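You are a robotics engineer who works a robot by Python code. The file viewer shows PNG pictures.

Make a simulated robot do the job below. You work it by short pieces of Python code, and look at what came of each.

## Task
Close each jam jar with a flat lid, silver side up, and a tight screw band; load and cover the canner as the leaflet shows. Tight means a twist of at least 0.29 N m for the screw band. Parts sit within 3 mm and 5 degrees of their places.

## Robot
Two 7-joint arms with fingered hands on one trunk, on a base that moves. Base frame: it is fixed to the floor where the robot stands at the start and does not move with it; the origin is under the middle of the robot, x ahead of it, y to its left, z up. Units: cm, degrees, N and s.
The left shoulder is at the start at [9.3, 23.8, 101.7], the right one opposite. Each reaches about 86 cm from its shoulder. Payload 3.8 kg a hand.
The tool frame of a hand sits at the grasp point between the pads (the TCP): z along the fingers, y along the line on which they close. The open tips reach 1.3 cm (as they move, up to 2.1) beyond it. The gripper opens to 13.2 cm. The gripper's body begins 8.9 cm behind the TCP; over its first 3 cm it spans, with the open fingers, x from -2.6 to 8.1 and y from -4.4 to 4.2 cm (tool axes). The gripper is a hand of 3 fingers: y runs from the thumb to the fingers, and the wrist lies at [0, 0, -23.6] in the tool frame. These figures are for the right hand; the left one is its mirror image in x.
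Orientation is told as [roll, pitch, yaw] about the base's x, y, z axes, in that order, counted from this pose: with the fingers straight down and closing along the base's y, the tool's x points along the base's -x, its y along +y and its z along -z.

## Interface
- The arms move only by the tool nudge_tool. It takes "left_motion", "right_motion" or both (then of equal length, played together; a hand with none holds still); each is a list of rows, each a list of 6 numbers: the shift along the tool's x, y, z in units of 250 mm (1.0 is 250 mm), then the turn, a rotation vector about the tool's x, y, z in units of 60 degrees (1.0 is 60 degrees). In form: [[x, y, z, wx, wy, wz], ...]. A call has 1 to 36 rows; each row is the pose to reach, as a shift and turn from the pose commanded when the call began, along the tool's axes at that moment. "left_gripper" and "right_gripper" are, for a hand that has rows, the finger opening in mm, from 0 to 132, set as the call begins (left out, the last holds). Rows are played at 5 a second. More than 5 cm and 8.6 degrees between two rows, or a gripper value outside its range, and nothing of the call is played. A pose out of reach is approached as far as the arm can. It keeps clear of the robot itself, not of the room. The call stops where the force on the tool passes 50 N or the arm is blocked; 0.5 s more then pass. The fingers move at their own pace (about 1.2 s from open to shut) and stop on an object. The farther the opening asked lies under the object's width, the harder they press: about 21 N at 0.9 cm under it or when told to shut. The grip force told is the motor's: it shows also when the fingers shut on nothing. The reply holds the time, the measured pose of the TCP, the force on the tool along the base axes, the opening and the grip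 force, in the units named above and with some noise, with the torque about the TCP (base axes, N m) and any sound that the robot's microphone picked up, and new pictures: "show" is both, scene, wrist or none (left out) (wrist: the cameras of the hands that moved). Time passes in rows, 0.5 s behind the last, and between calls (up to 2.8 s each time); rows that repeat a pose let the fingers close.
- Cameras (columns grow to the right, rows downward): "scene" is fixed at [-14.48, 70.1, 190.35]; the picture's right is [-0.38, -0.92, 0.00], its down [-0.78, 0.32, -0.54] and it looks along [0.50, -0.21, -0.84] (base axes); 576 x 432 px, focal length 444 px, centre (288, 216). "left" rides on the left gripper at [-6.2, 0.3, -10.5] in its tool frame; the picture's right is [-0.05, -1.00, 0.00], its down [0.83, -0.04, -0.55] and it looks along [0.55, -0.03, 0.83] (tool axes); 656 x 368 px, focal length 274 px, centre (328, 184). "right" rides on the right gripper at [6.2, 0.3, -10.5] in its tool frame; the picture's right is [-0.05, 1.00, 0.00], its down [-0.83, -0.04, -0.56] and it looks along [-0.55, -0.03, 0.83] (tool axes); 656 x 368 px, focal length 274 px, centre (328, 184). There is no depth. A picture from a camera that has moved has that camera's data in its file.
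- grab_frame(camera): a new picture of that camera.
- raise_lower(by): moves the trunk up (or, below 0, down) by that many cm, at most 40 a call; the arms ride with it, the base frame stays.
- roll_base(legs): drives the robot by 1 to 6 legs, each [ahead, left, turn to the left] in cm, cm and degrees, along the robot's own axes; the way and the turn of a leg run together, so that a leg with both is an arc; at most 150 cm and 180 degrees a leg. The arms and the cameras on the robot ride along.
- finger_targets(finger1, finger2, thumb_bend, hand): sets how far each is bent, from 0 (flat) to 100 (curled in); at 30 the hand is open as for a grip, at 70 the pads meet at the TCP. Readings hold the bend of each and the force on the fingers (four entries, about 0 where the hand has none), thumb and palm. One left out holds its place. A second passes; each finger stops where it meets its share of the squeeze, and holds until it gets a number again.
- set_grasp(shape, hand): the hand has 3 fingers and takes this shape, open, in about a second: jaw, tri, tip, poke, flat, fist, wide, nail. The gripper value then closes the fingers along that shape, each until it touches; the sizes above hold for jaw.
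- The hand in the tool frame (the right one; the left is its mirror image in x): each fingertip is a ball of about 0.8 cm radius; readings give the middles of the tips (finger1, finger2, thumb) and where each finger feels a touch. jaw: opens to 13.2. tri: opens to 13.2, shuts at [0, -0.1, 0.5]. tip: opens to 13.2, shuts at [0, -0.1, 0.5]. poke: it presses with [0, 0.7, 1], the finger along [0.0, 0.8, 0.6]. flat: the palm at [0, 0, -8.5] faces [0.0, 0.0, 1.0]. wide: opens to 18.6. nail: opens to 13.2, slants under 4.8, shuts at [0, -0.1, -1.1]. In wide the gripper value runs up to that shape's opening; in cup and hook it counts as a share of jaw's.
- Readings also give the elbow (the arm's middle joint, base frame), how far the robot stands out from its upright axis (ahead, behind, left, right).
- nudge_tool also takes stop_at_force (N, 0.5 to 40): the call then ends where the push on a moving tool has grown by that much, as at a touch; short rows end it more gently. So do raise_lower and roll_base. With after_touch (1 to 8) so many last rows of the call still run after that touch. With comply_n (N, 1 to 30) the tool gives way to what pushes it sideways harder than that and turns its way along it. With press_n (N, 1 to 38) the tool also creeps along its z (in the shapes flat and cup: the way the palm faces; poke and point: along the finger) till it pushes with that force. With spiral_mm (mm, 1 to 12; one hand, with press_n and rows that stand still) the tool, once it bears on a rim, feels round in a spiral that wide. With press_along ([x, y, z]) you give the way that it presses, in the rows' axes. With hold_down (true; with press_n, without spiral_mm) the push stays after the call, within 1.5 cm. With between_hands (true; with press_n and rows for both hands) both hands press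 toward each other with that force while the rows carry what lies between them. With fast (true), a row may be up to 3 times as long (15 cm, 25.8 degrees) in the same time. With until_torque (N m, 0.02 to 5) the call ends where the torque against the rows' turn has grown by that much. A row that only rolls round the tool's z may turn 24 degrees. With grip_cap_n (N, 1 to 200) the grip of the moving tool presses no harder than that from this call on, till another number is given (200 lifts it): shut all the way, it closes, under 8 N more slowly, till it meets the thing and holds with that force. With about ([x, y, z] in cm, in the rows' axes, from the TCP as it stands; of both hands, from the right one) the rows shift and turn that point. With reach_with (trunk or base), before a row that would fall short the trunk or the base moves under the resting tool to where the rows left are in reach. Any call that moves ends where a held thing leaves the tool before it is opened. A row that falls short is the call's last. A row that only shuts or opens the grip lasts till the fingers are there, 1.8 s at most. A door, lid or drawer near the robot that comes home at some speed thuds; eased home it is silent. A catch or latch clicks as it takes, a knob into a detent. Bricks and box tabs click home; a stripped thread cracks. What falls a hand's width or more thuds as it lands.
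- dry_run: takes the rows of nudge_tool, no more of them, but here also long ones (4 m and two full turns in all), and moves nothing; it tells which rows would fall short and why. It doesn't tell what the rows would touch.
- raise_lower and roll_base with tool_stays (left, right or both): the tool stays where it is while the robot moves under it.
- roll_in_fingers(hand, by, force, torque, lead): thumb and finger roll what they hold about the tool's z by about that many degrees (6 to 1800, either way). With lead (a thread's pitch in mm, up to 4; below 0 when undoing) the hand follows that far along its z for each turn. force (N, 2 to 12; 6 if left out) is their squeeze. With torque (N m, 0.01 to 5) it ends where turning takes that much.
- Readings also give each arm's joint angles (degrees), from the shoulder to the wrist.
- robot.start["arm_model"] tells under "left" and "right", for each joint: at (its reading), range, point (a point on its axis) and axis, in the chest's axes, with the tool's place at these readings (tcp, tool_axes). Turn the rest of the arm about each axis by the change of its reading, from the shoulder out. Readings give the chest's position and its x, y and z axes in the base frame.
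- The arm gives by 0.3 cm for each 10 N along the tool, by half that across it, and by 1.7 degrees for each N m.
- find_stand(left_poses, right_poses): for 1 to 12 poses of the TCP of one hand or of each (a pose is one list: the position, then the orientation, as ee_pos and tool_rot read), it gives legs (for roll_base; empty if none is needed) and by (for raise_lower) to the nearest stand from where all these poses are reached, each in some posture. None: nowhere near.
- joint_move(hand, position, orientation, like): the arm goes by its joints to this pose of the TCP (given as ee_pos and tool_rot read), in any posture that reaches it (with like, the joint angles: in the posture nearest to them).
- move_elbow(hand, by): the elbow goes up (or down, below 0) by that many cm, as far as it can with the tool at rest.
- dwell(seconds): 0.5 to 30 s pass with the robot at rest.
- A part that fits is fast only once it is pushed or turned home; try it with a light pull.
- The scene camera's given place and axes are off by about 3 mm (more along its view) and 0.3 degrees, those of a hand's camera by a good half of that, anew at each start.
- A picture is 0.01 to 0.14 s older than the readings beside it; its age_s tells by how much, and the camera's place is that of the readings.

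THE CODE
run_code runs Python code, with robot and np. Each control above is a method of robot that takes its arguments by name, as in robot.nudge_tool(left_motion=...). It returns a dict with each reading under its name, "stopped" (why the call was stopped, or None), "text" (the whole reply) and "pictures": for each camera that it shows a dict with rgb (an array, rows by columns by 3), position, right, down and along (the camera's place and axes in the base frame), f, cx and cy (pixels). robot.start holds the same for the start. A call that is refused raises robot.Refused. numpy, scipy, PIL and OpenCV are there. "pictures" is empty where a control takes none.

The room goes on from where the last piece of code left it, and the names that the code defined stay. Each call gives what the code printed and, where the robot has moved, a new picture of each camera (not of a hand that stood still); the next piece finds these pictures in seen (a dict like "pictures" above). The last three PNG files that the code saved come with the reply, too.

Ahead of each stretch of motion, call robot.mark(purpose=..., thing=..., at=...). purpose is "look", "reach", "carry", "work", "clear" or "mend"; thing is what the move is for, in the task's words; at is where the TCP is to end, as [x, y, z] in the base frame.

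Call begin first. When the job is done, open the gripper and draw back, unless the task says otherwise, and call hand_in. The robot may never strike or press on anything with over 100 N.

Request:
begin()

```text
The code runs in /workdir/runs/start0.
time_s: 0.0
left_ee_pos: [30.2, 44.52, 107.03]
left_tool_rot: [0.0, 0.0, 0.1]
left_wrist_force: [-0.9, -0.1, -0.1]
left_wrist_torque: [-0.01, -0.01, -0.05]
left_opening: 13.21
left_finger_force: 0.1
left_shape: jaw
left_bend: [30.0, 30.0, 30.0]
left_finger forces: [0.0, 0.1, 0.1, 0.0, 0.0, 0.0]
left_fingertips: [[-1.23, 7.44, 0.54], [1.31, 7.38, 0.54], [0.01, -7.55, 0.44]]
left_joint angles: [76.2, 146.2, -30.3, 108.0, -42.8, 100.0, -82.0]
left_elbow: [1.3, 46.72, 123.3]
right_ee_pos: [36.77, 4.43, 105.25]
right_tool_rot: [0.0, 0.0, 0.0]
right_wrist_force: [-0.8, 0.1, -0.6]
right_wrist_torque: [-0.01, -0.02, -0.01]
right_opening: 13.18
right_finger_force: 0.1
right_shape: jaw
right_bend: [30.0, 30.0, 30.0]
right_finger forces: [0.1, 0.1, 0.1, 0.0, 0.0, 0.0]
right_fingertips: [[1.24, 7.48, 0.52], [-1.16, 7.36, 0.52], [-0.1, -7.59, 0.48]]
right_joint angles: [137.5, 32.4, -50.6, 95.1, 113.0, -115.2, 12.5]
right_elbow: [39.97, -21.71, 114.94]
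trunk travel left (down, up): [-32.5, 15.7]
robot x, y, heading: [0.09, -0.0, -0.1]
stands out: [46.7, 28.3, 53.6, 30.2]
chest position: [5.2, 0.03, 102.53]
chest axes: [[0.8578, 0.0, -0.514], [0.0, 1.0, 0.0], [0.514, 0.0, 0.8578]]
at 0 s; pictures: scene, right, left
```

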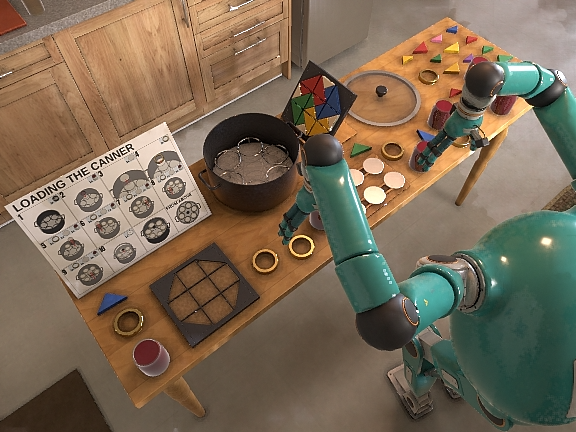

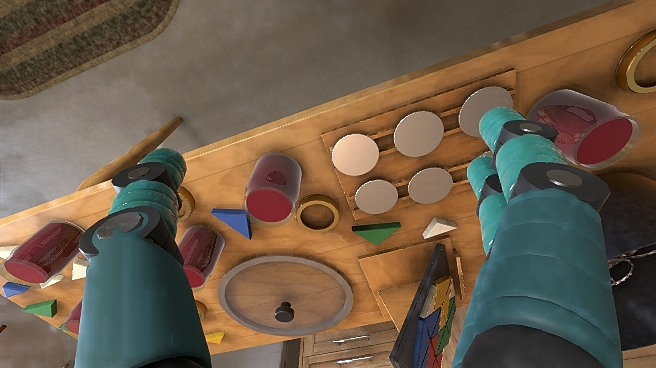

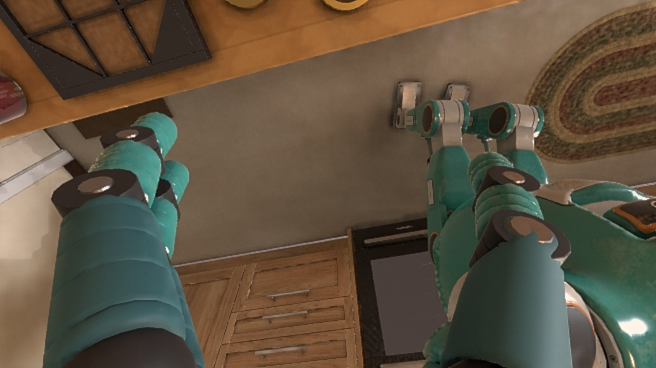

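```python
from PIL import Image
import cv2, os
print(robot.start.keys())
for k,v in robot.start['pictures'].items():
    print(k, {a:(b if a!='rgb' else b.shape) for a,b in v.items()})
print(robot.start['arm_model'])
def crop(pic, box, s=4, name='c.png'):
    rgb = pic['rgb'] if isinstance(pic,dict) else pic
    im=Image.fromarray(rgb.astype(np.uint8)).crop(box)
    im=im.resize((int(im.width*s),int(im.height*s)),Image.LANCZOS); im.save(name)
S=robot.start['pictures']['scene']
crop(S,(0,110,230,310),5,'a.png')
crop(S,(270,0,576,240),4,'b.png')
crop(S,(70,100,370,400),4,'c.png')
```

```text
dict_keys(['stopped', 'text', 'time_s', 'left_ee_pos', 'left_tool_rot', 'left_wrist_force', 'left_wrist_torque', 'left_opening', 'left_finger_force', 'left_shape', 'left_bend', 'left_finger forces', 'left_fingertips', 'left_joint angles', 'left_elbow', 'right_ee_pos', 'right_tool_rot', 'right_wrist_force', 'right_wrist_torque', 'right_opening', 'right_finger_force', 'right_shape', 'right_bend', 'right_finger forces', 'right_fingertips', 'right_joint angles', 'right_elbow', 'trunk travel left (down, up)', 'robot x, y, heading', 'stands out', 'chest position', 'chest axes', 'pictures', 'arm_model'])
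scene {'position': array([-14.48,  70.1 , 190.35]), 'right': array([-0.382 , -0.9242,  0.    ]), 'down': array([-0.7773,  0.3213, -0.5409]), 'along': array([ 0.4999, -0.2066, -0.8411]), 'f': 443.5, 'cx': 288.0, 'cy': 216.0, 'age_s': 0.053, 'rgb': (432, 576, 3)}
right {'position': array([ 30.63,   4.81, 115.73]), 'right': array([5.230e-02, 9.986e-01, 7.000e-04]), 'down': array([ 0.8309, -0.0439,  0.5547]), 'along': array([ 0.5539, -0.0284, -0.8321]), 'f': 274.4, 'cx': 328.0, 'cy': 184.0, 'age_s': 0.044, 'rgb': (368, 656, 3)}
left {'position': array([ 36.47,  44.79, 117.45]), 'right': array([ 0.052 , -0.9986, -0.0019]), 'down': array([-0.8314, -0.0443,  0.5539]), 'along': array([-0.5531, -0.0272, -0.8326]), 'f': 274.4, 'cx': 328.0, 'cy': 184.0, 'age_s': 0.04, 'rgb': (368, 656, 3)}
{'left': {'at': [76.22, 146.2, -30.33, 108.03, -42.75, 100.0, -82.0], 'range': [[-66.0, 170.0], [-23.0, 147.0], [-147.0, 147.0], [2.0, 144.0], [-164.0, 164.0], [-115.0, 115.0], [-172.0, 172.0]], 'point': [[2.0, 17.39, 0.0], [3.98, 23.83, 1.48], [-1.93, 30.58, 5.09], [-13.99, 46.58, 15.89], [-8.06, 47.32, 23.87], [7.06, 44.56, 37.03], [9.89, 44.56, 32.32]], 'axis': [[0.0, -0.9553, -0.2955], [0.2382, -0.287, 0.9278], [0.6114, -0.698, -0.3729], [0.5311, 0.7112, -0.4606], [-0.7471, 0.1366, -0.6505], [0.1186, 0.9903, 0.0718], [-0.5144, -0.0005, 0.8575]], 'slides': [False, False, False, False, False, False, False], 'tcp': [19.22, 44.57, 16.77], 'tool_axes': [[-0.8575, -0.0005, -0.5144], [-0.0007, 1.0, 0.0002], [0.5144, 0.0005, -0.8575]]}, 'right': {'at': [137.46, 32.41, -50.6, 95.11, 112.96, -115.17, 12.55], 'range': [[-66.0, 170.0], [-23.0, 147.0], [-147.0, 147.0], [2.0, 144.0], [-164.0, 164.0], [-115.0, 115.0], [-172.0, 172.0]], 'point': [[2.0, -17.39, 0.0], [3.38, -23.24, 3.38], [9.69, -23.64, 10.7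], [23.43, -21.94, 28.77], [21.58, -13.42, 33.6], [13.75, 4.46, 38.93], [16.57, 4.46, 34.21]], 'axis': [[0.0, -0.9553, 0.2955], [0.7368, -0.1998, -0.6459], [0.6524, -0.0407, 0.7568], [-0.682, -0.467, 0.5628], [-0.3873, 0.8835, 0.2637], [0.8373, 0.2172, 0.5018], [0.5141, 0.0001, -0.8578]], 'slides': [False, False, False, False, False, False, False], 'tcp': [25.89, 4.46, 18.66], 'tool_axes': [[-0.8578, 0.0001, -0.5141], [0.0, 1.0, 0.0001], [0.5141, 0.0001, -0.8578]]}}
at 0 s; pictures: a.png, b.png, c.png
```

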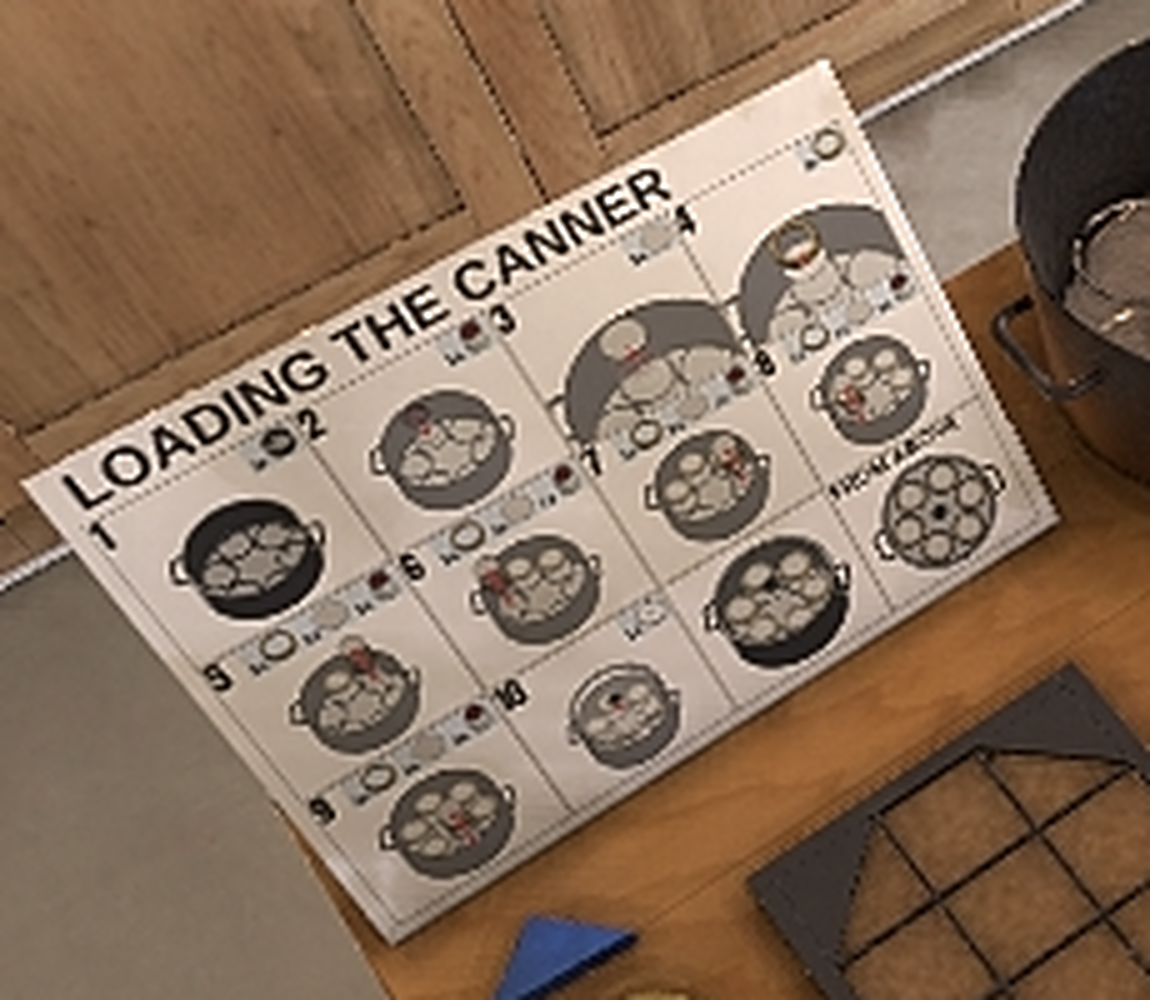

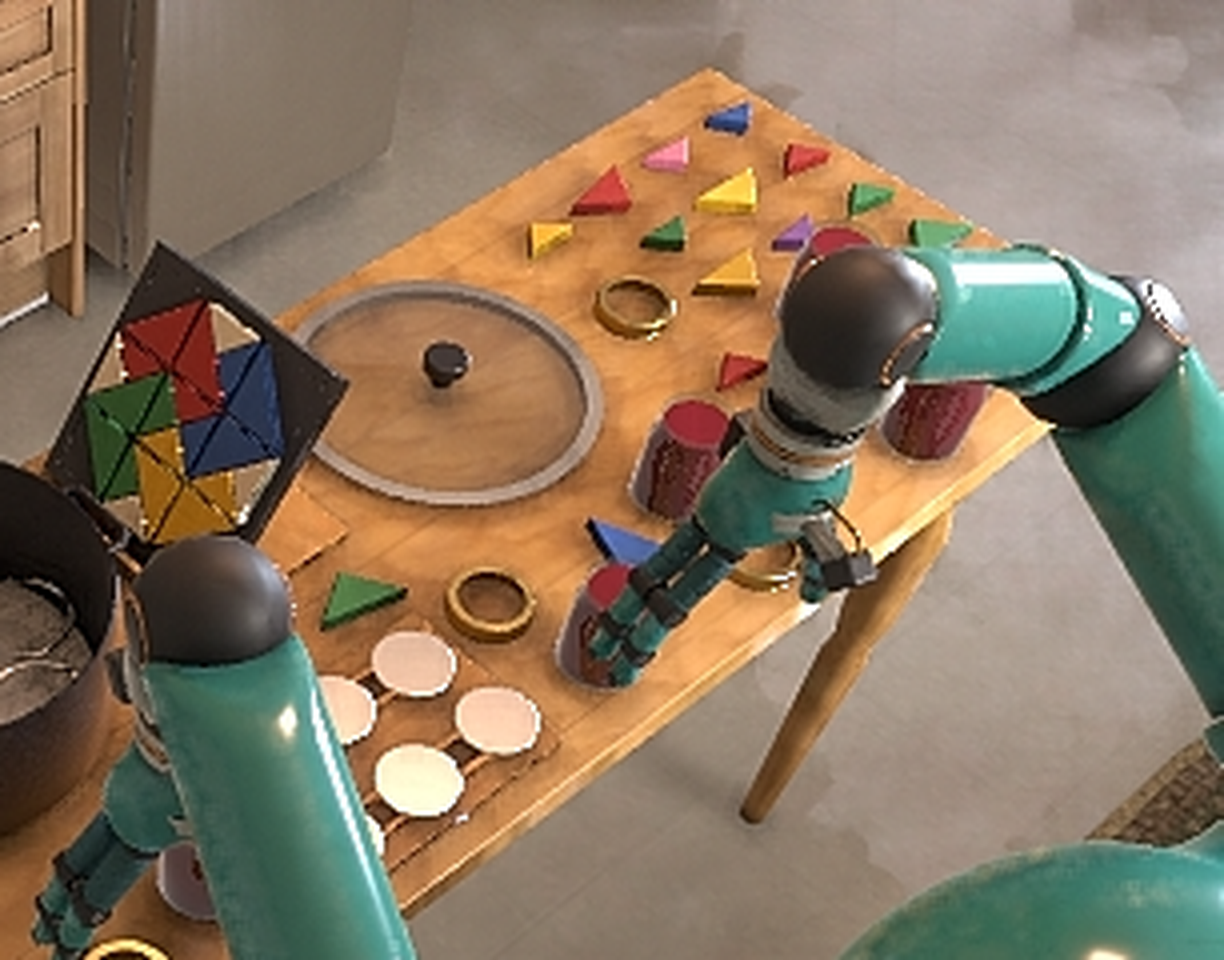

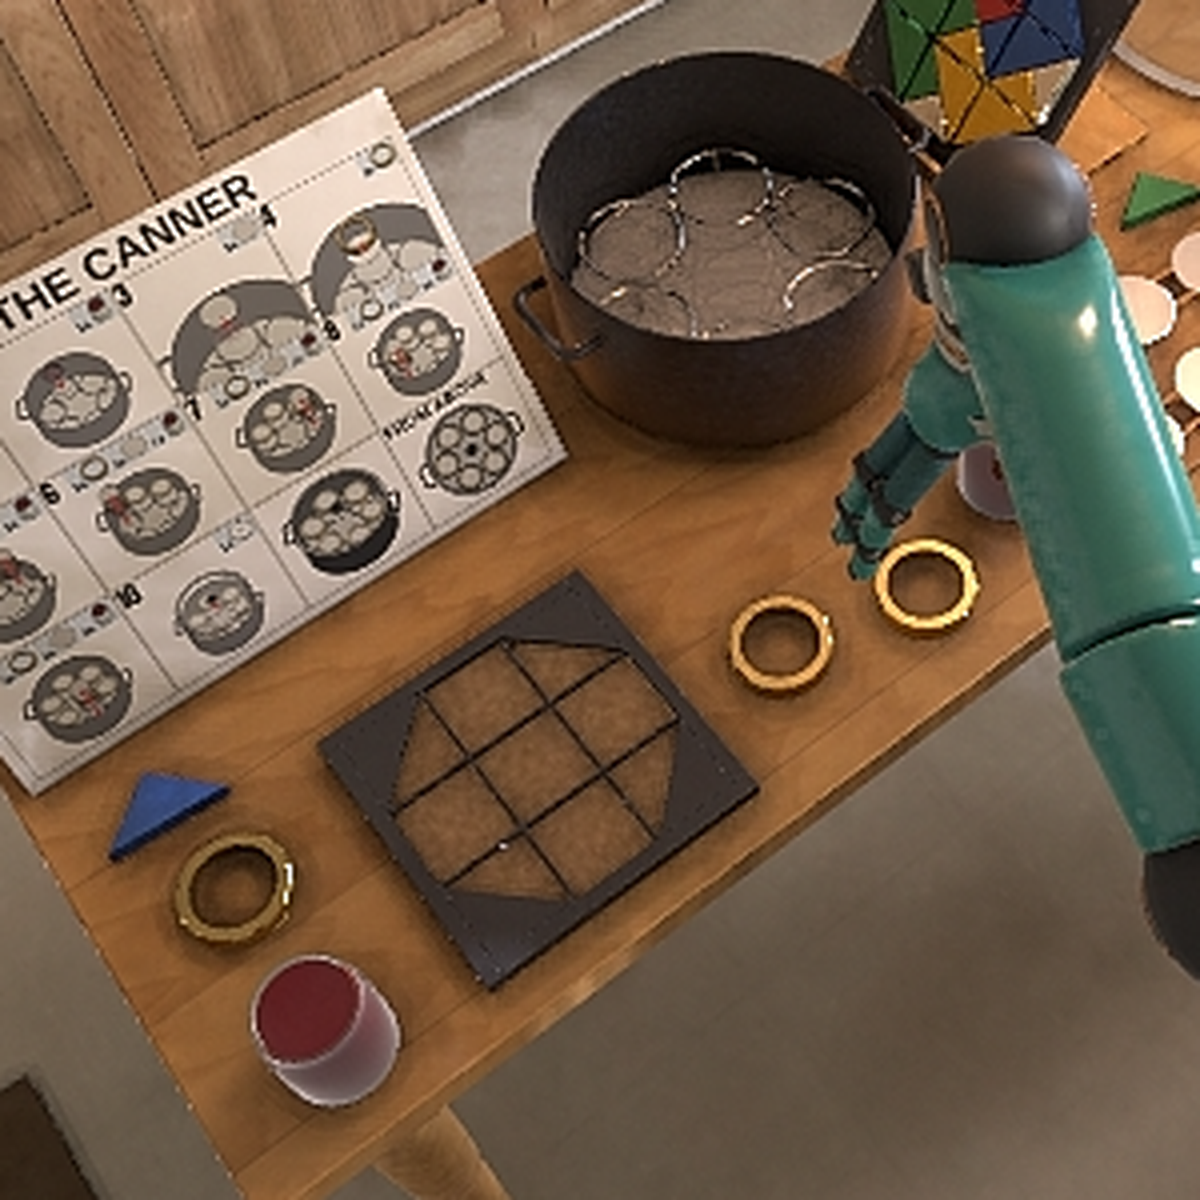

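```python
def avg(cam,n=8):
    ps=[robot.grab_frame(camera=cam)['pictures'][cam] for i in range(n)]
    p=dict(ps[-1]); p['rgb']=np.mean([q['rgb'].astype(float) for q in ps],0)
    return p
S0=avg('scene',12); R0=avg('right',8); L0=avg('left',4)
src=np.float32([[20/5,110+483/5],[825/5,110+60/5],[1058/5,110+520/5],[392/5,110+944/5]])
W,H=1600,1100
M=cv2.getPerspectiveTransform(src-0.5,np.float32([[0,0],[W,0],[W,H],[0,H]]))
im=cv2.warpPerspective(S0['rgb'].astype(np.float32),M,(W,H),flags=cv2.INTER_LANCZOS4)
Image.fromarray(np.clip(im,0,255).astype(np.uint8)).save('a.png')
crop(R0,(0,0,656,368),2.5,'b.png')
crop(S0,(0,0,576,432),2.5,'c.png')
```

```text
at 0 s; pictures: a.png, b.png, c.png
```

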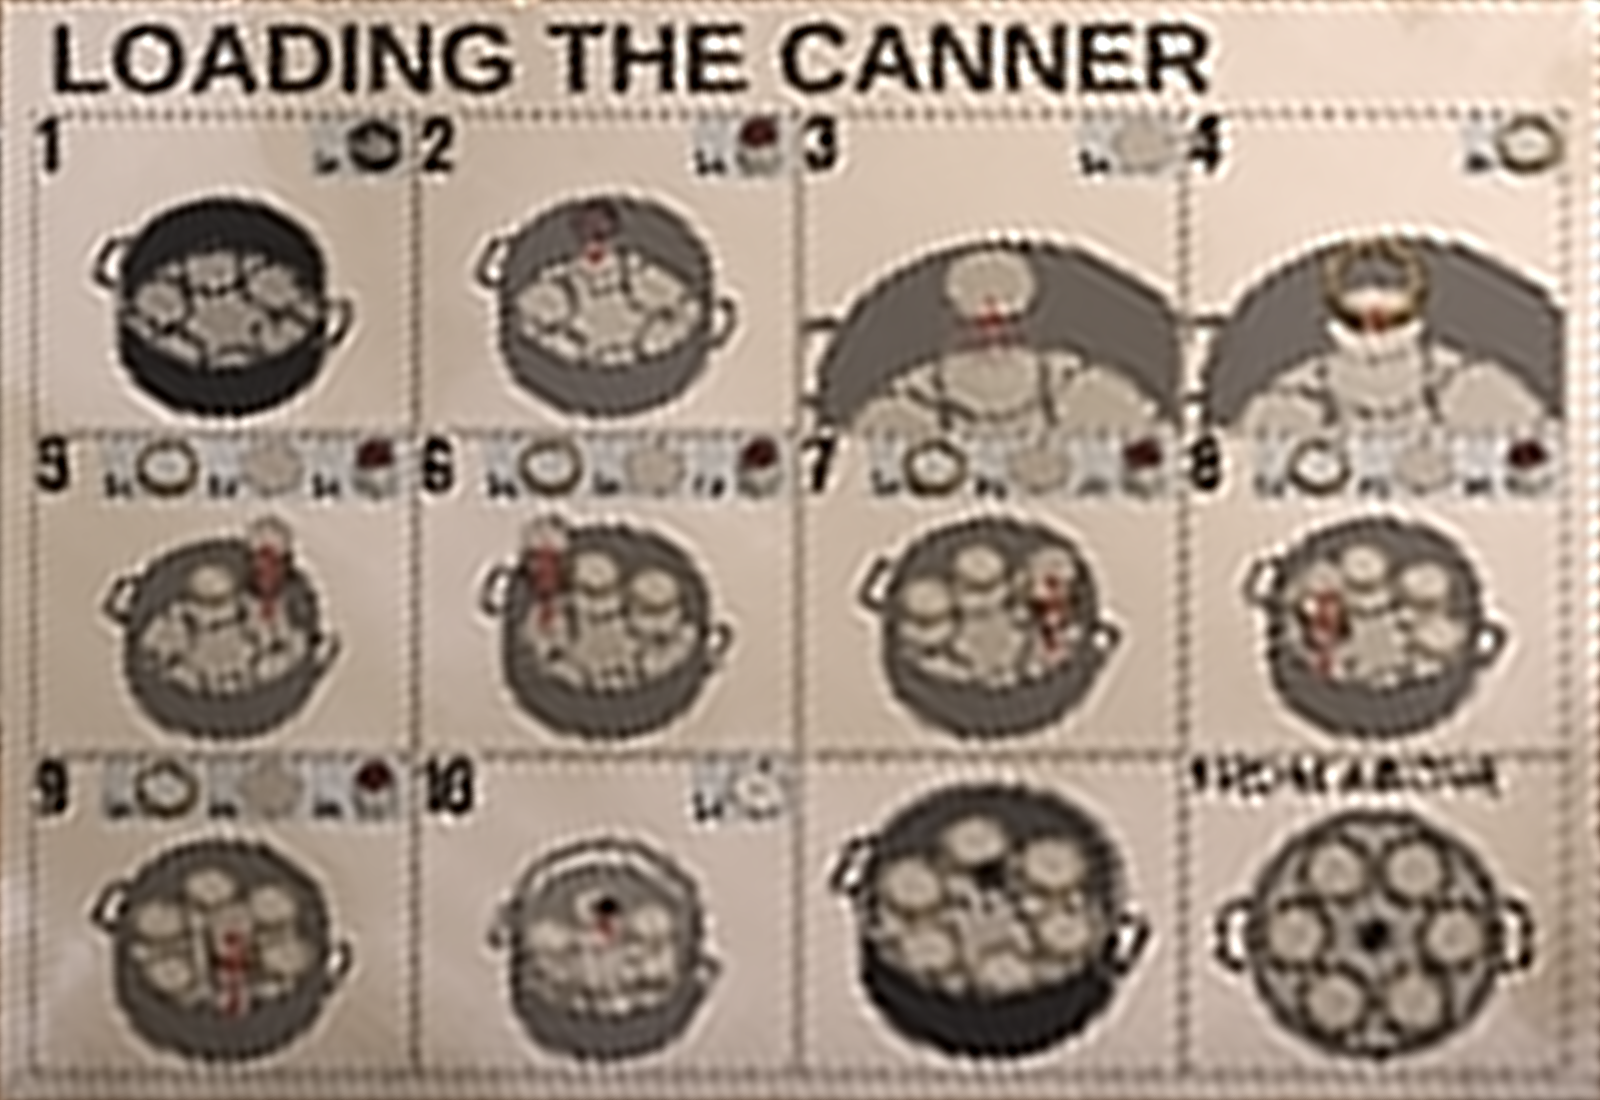

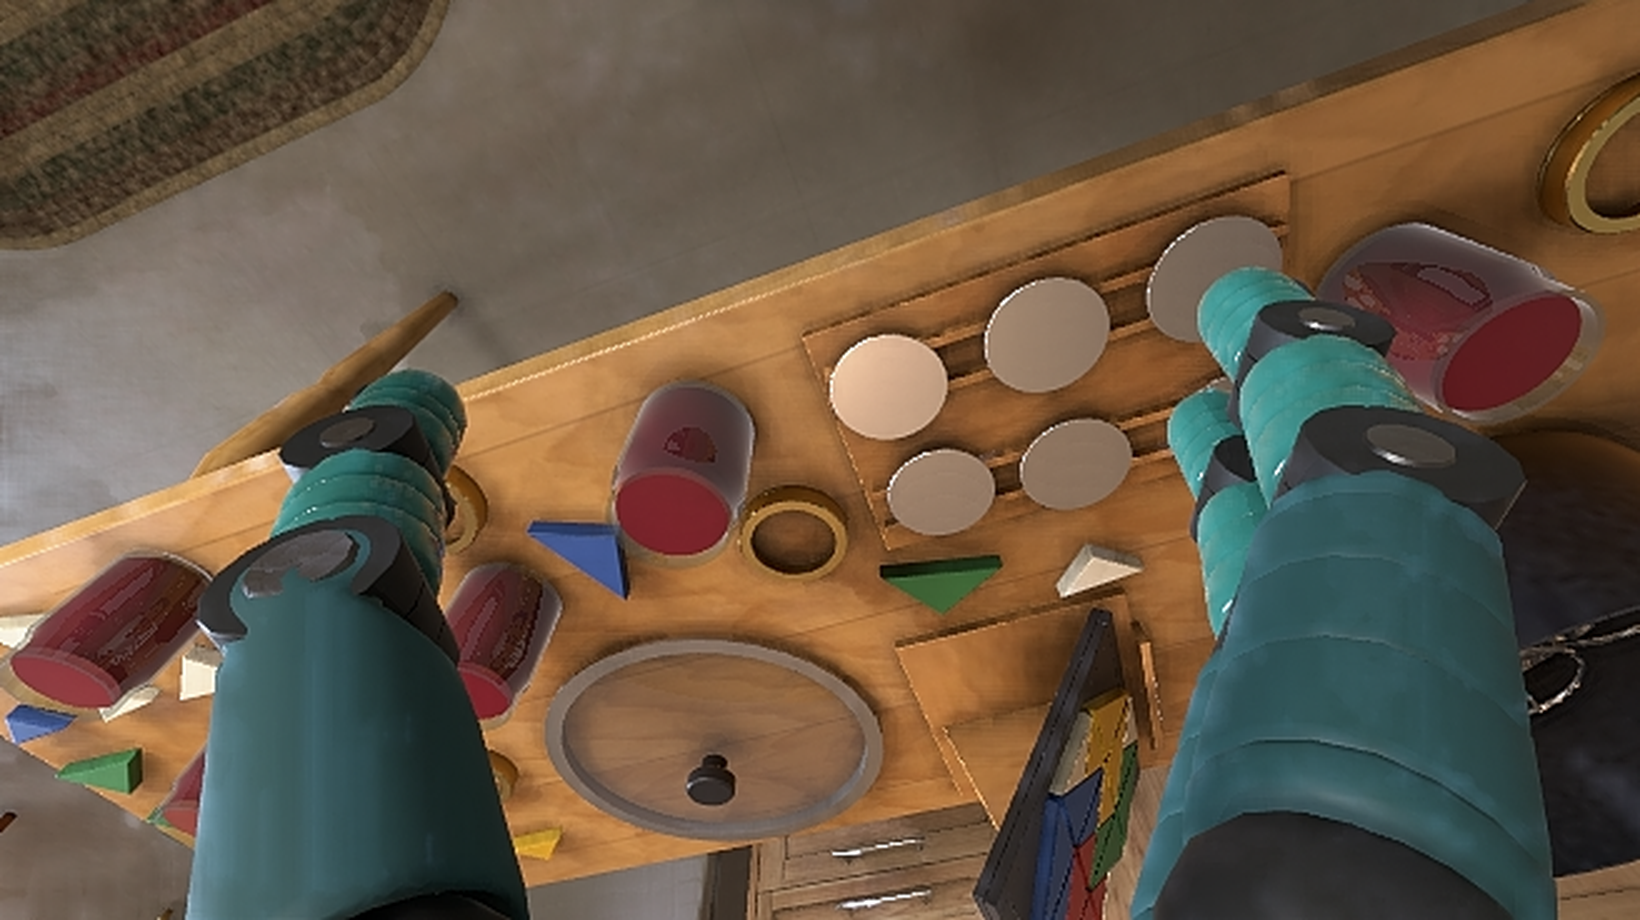

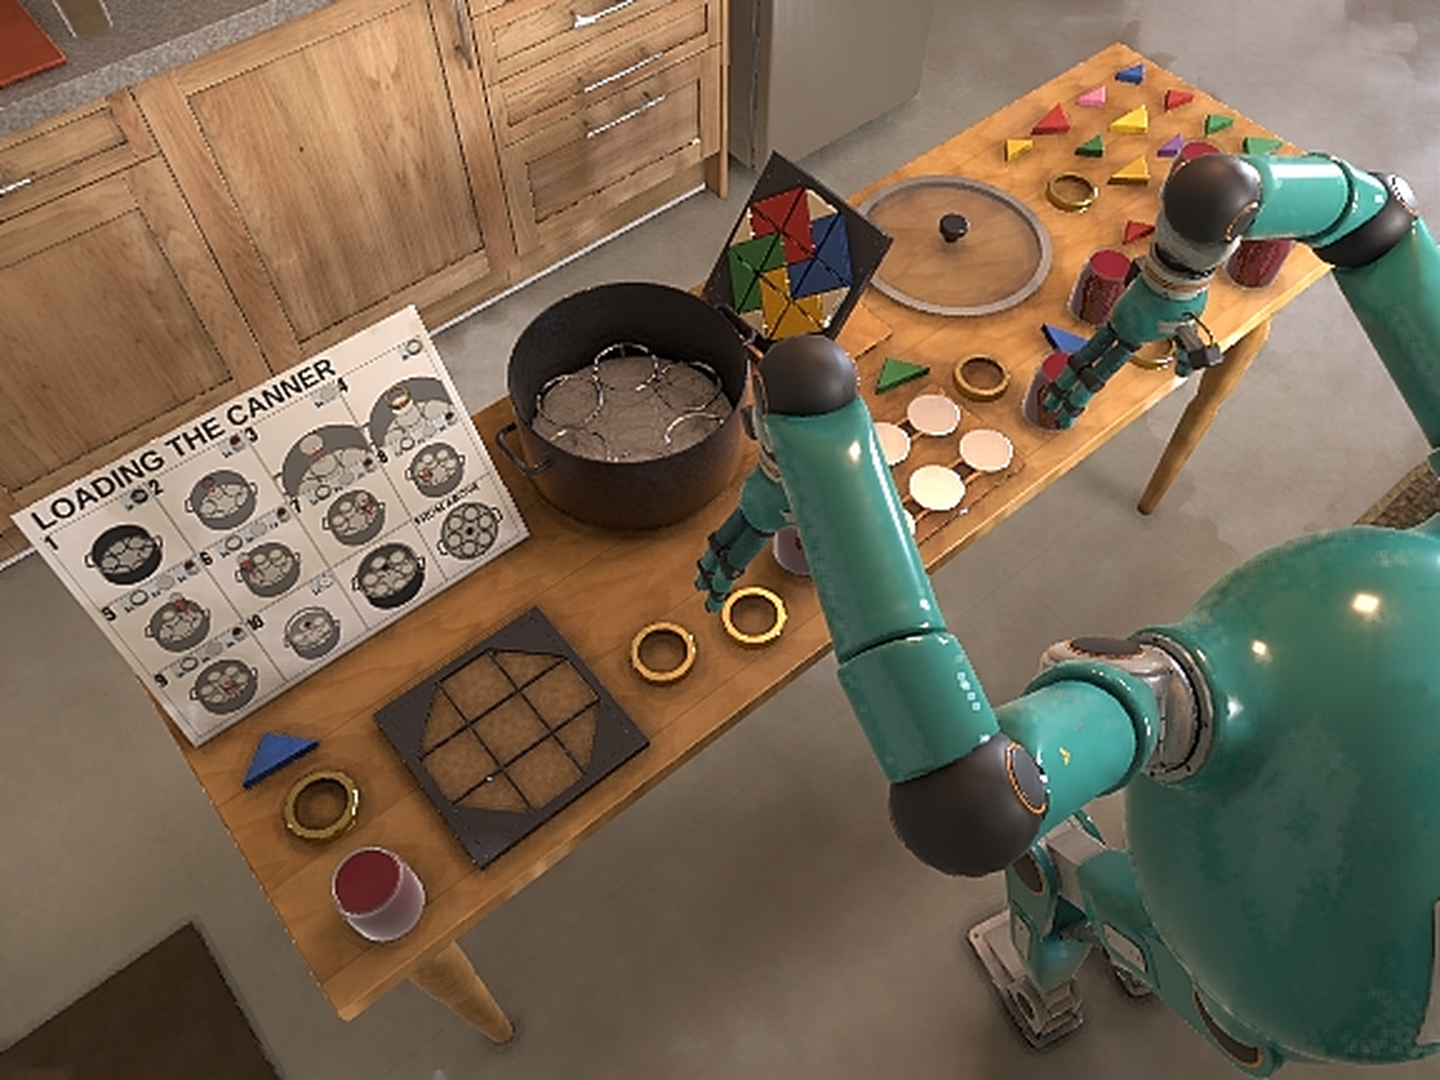

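```python
def ray(p,u,v):
    d=np.array(p['along'])+np.array(p['right'])*(u-p['cx'])/p['f']+np.array(p['down'])*(v-p['cy'])/p['f']
    return np.array(p['position'],float), d/np.linalg.norm(d)
def onz(p,u,v,z):
    o,d=ray(p,u,v); return o+d*(z-o[2])/d[2]
def proj(p,X):
    X=np.asarray(X,float)-p['position']
    zz=X@p['along']
    return np.stack([p['cx']+p['f']*(X@p['right'])/zz, p['cy']+p['f']*(X@p['down'])/zz],-1)
def tri(*obs):
    A=np.zeros((3,3));b=np.zeros(3);rs=[]
    for p,u,v in obs:
        o,d=ray(p,u,v);P=np.eye(3)-np.outer(d,d);A+=P;b+=P@o;rs.append((o,P))
    X=np.linalg.solve(A,b)
    return X,[round(float(np.linalg.norm(P@(X-o))),2) for o,P in rs]
np.set_printoptions(precision=2,suppress=True,linewidth=150)
for n,s,r in [('lidA',(986,451),(888,387)),('lidB',(933,414),(940,491)),('lidC',(937,488),(1047,335)),('knob',(953,224),(710,785)),('band',(981,374),(793,537)),('board corner',(1026,467),(804,337)),('standcorner',(892,333),(896,649)),('green',(929,369),(881,572)),('green2',(876,392),(1002,562))]:
    print(n,tri((S0,s[0]/2.5,s[1]/2.5),(R0,r[0]/2.5,r[1]/2.5)))
```

```text
lidA (array([49.61,  7.82, 80.8 ]), [0.47, 0.47])
lidB (array([57.39, 11.1 , 80.61]), [0.5, 0.5])
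lidC (array([46.63, 16.36, 81.37]), [0.49, 0.49])
knob (array([86.94, -7.77, 81.63]), [0.05, 0.05])
band (array([62.04,  1.21, 79.  ]), [0.49, 0.49])
board corner (array([47.04,  3.11, 78.58]), [0.29, 0.29])
standcorner (array([73.44,  8.56, 79.05]), [0.15, 0.15])
green (array([65.23,  7.34, 79.39]), [0.43, 0.43])
green2 (array([64.06, 15.79, 79.97]), [0.33, 0.33])
at 0 s; pictures: none, as the robot has not moved
```

```python
from PIL import ImageDraw
def ortho(p,z,xr,yr,s=8,name='a.png',grid=10):
    # image: up = +x, left = +y
    H=int((xr[1]-xr[0])*s);W=int((yr[1]-yr[0])*s)
    yy,xx=np.meshgrid(yr[1]-(np.arange(W)+.5)/s,xr[1]-(np.arange(H)+.5)/s)
    uv=proj(p,np.stack([xx,yy,np.full_like(xx,z)],-1)).astype(np.float32)-0.5
    im=cv2.remap(p['rgb'].astype(np.float32),uv[...,0],uv[...,1],cv2.INTER_CUBIC)
    im=Image.fromarray(np.clip(im,0,255).astype(np.uint8));d=ImageDraw.Draw(im,'RGBA')
    if grid:
        for x in np.arange(np.ceil(xr[0]/grid)*grid,xr[1],grid):
            d.line([(0,(xr[1]-x)*s),(W,(xr[1]-x)*s)],fill=(255,255,255,70));d.text((2,(xr[1]-x)*s),f'{x:g}',fill=(255,255,0))
        for y in np.arange(np.ceil(yr[0]/grid)*grid,yr[1],grid):
            d.line([((yr[1]-y)*s,0),((yr[1]-y)*s,H)],fill=(255,255,255,70));d.text(((yr[1]-y)*s+2,2),f'{y:g}',fill=(255,255,0))
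    if name: im.save(name)
    return im
ortho(S0,78,(0,130),(-70,120),9,'a.png')
ortho(R0,78,(20,130),(-70,60),10,'b.png')
```

```text
at 0 s; pictures: a.png, b.png
```

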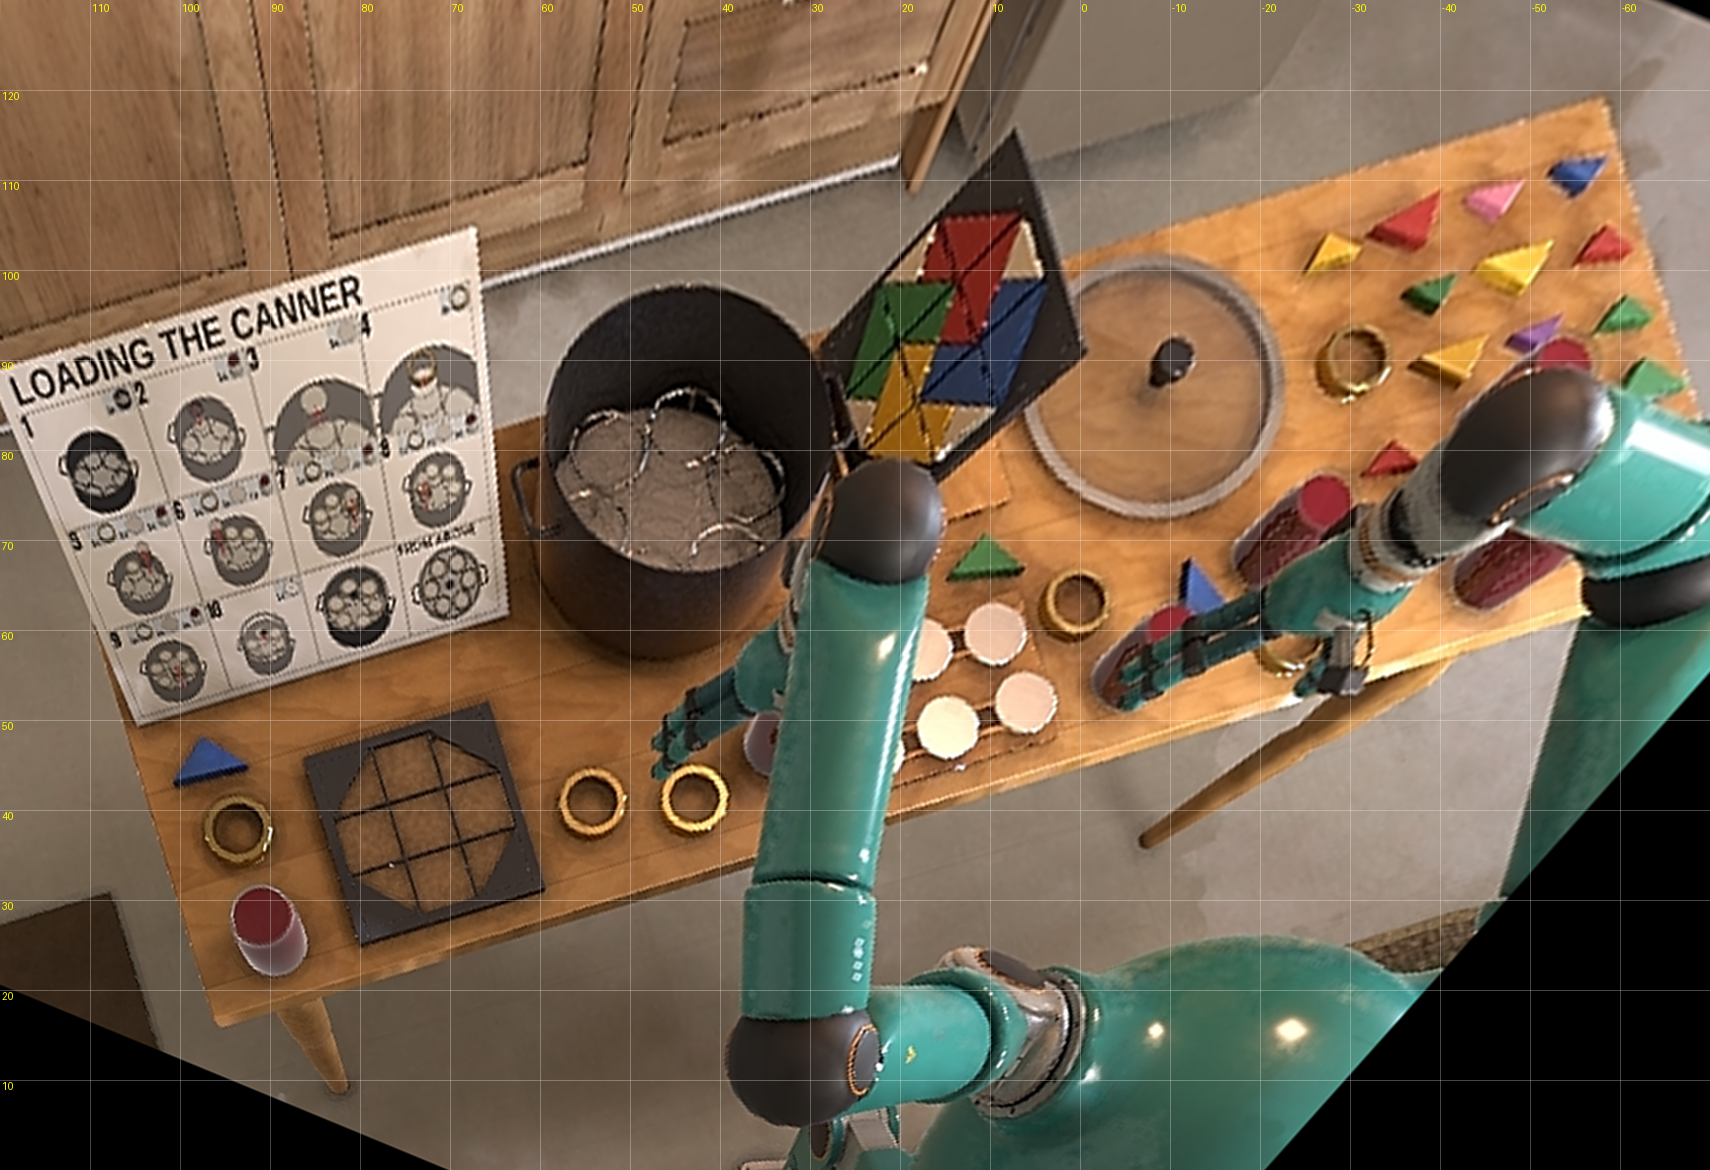

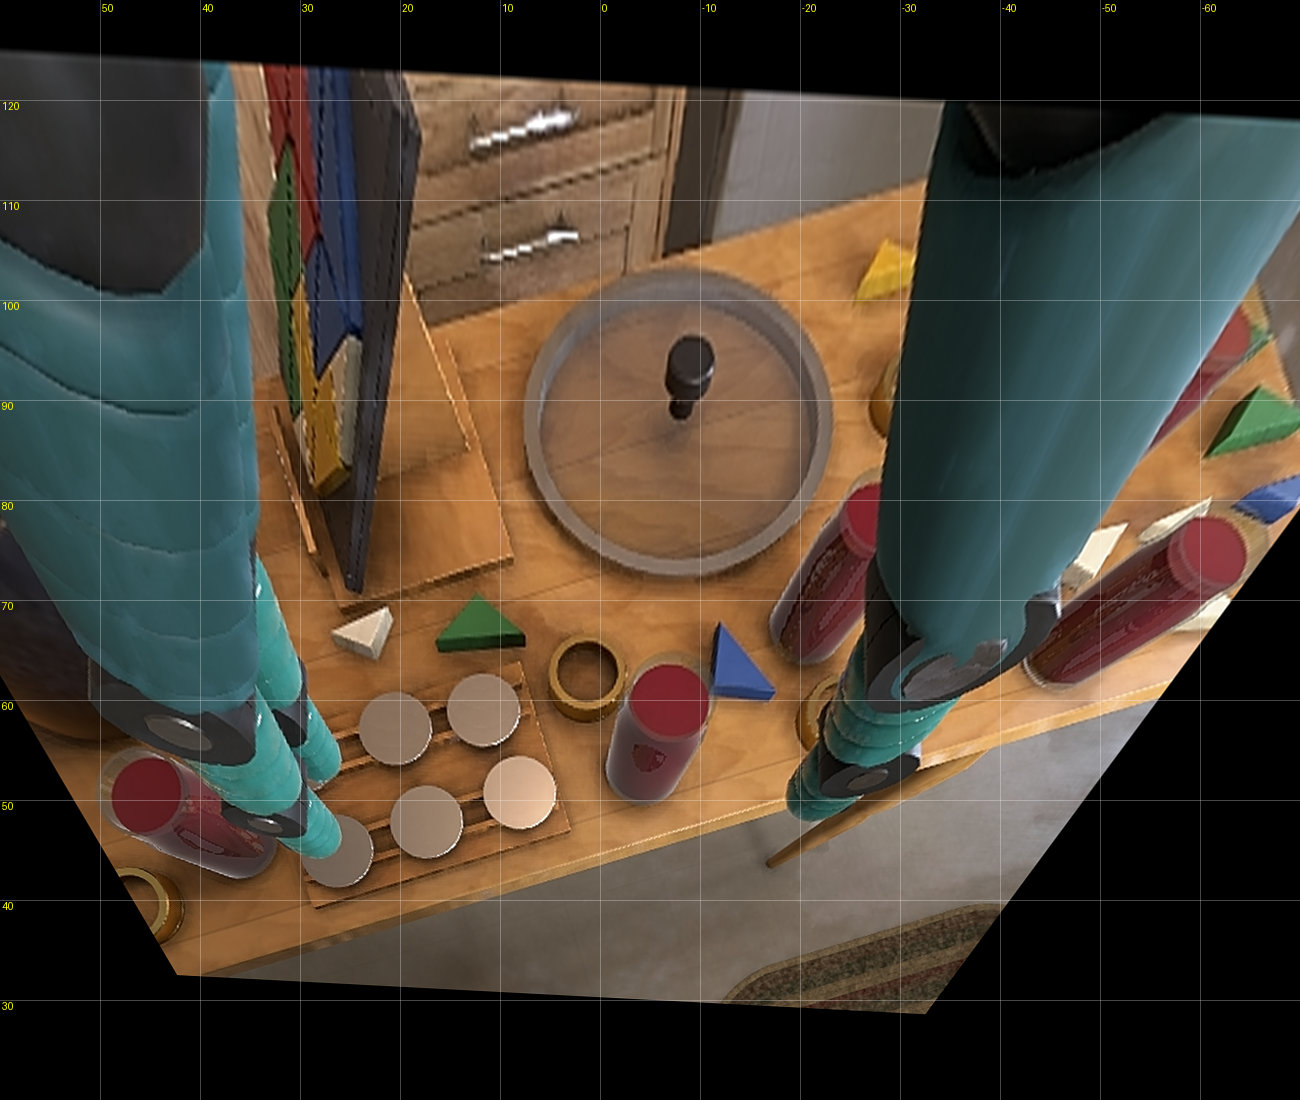

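```python
crop(L0,(0,0,656,368),2.5,'a.png')
crop(S0,(190,100,320,220),10,'b.png')
crop(R0,(200,70,656,270),3.6,'c.png')
for poses in ([[81,48.6,89,0,0,0]],[[81,48.6,105,0,0,0]],[[81,48.6,89,0,0,0],[81,48.6,105,0,0,0],[50,8,81,0,0,0]],[[87,-8,82,0,0,0]]):
    try:
        r=robot.find_stand(left_poses=poses); print(r['text'])
    except Exception as e: print(e)
```

```text
legs: [[22.5, 7.5, 0.0], [0.0, 0.0, -15.0]]
by: 0.0
legs: [[30.0, 15.0, 0.0]]
by: 10.0
legs: [[30.0, 15.0, 0.0]]
by: 10.0
legs: [[30.0, -22.5, 0.0]]
by: 0.0
at 0 s; pictures: scene, a.png, b.png, c.png
```

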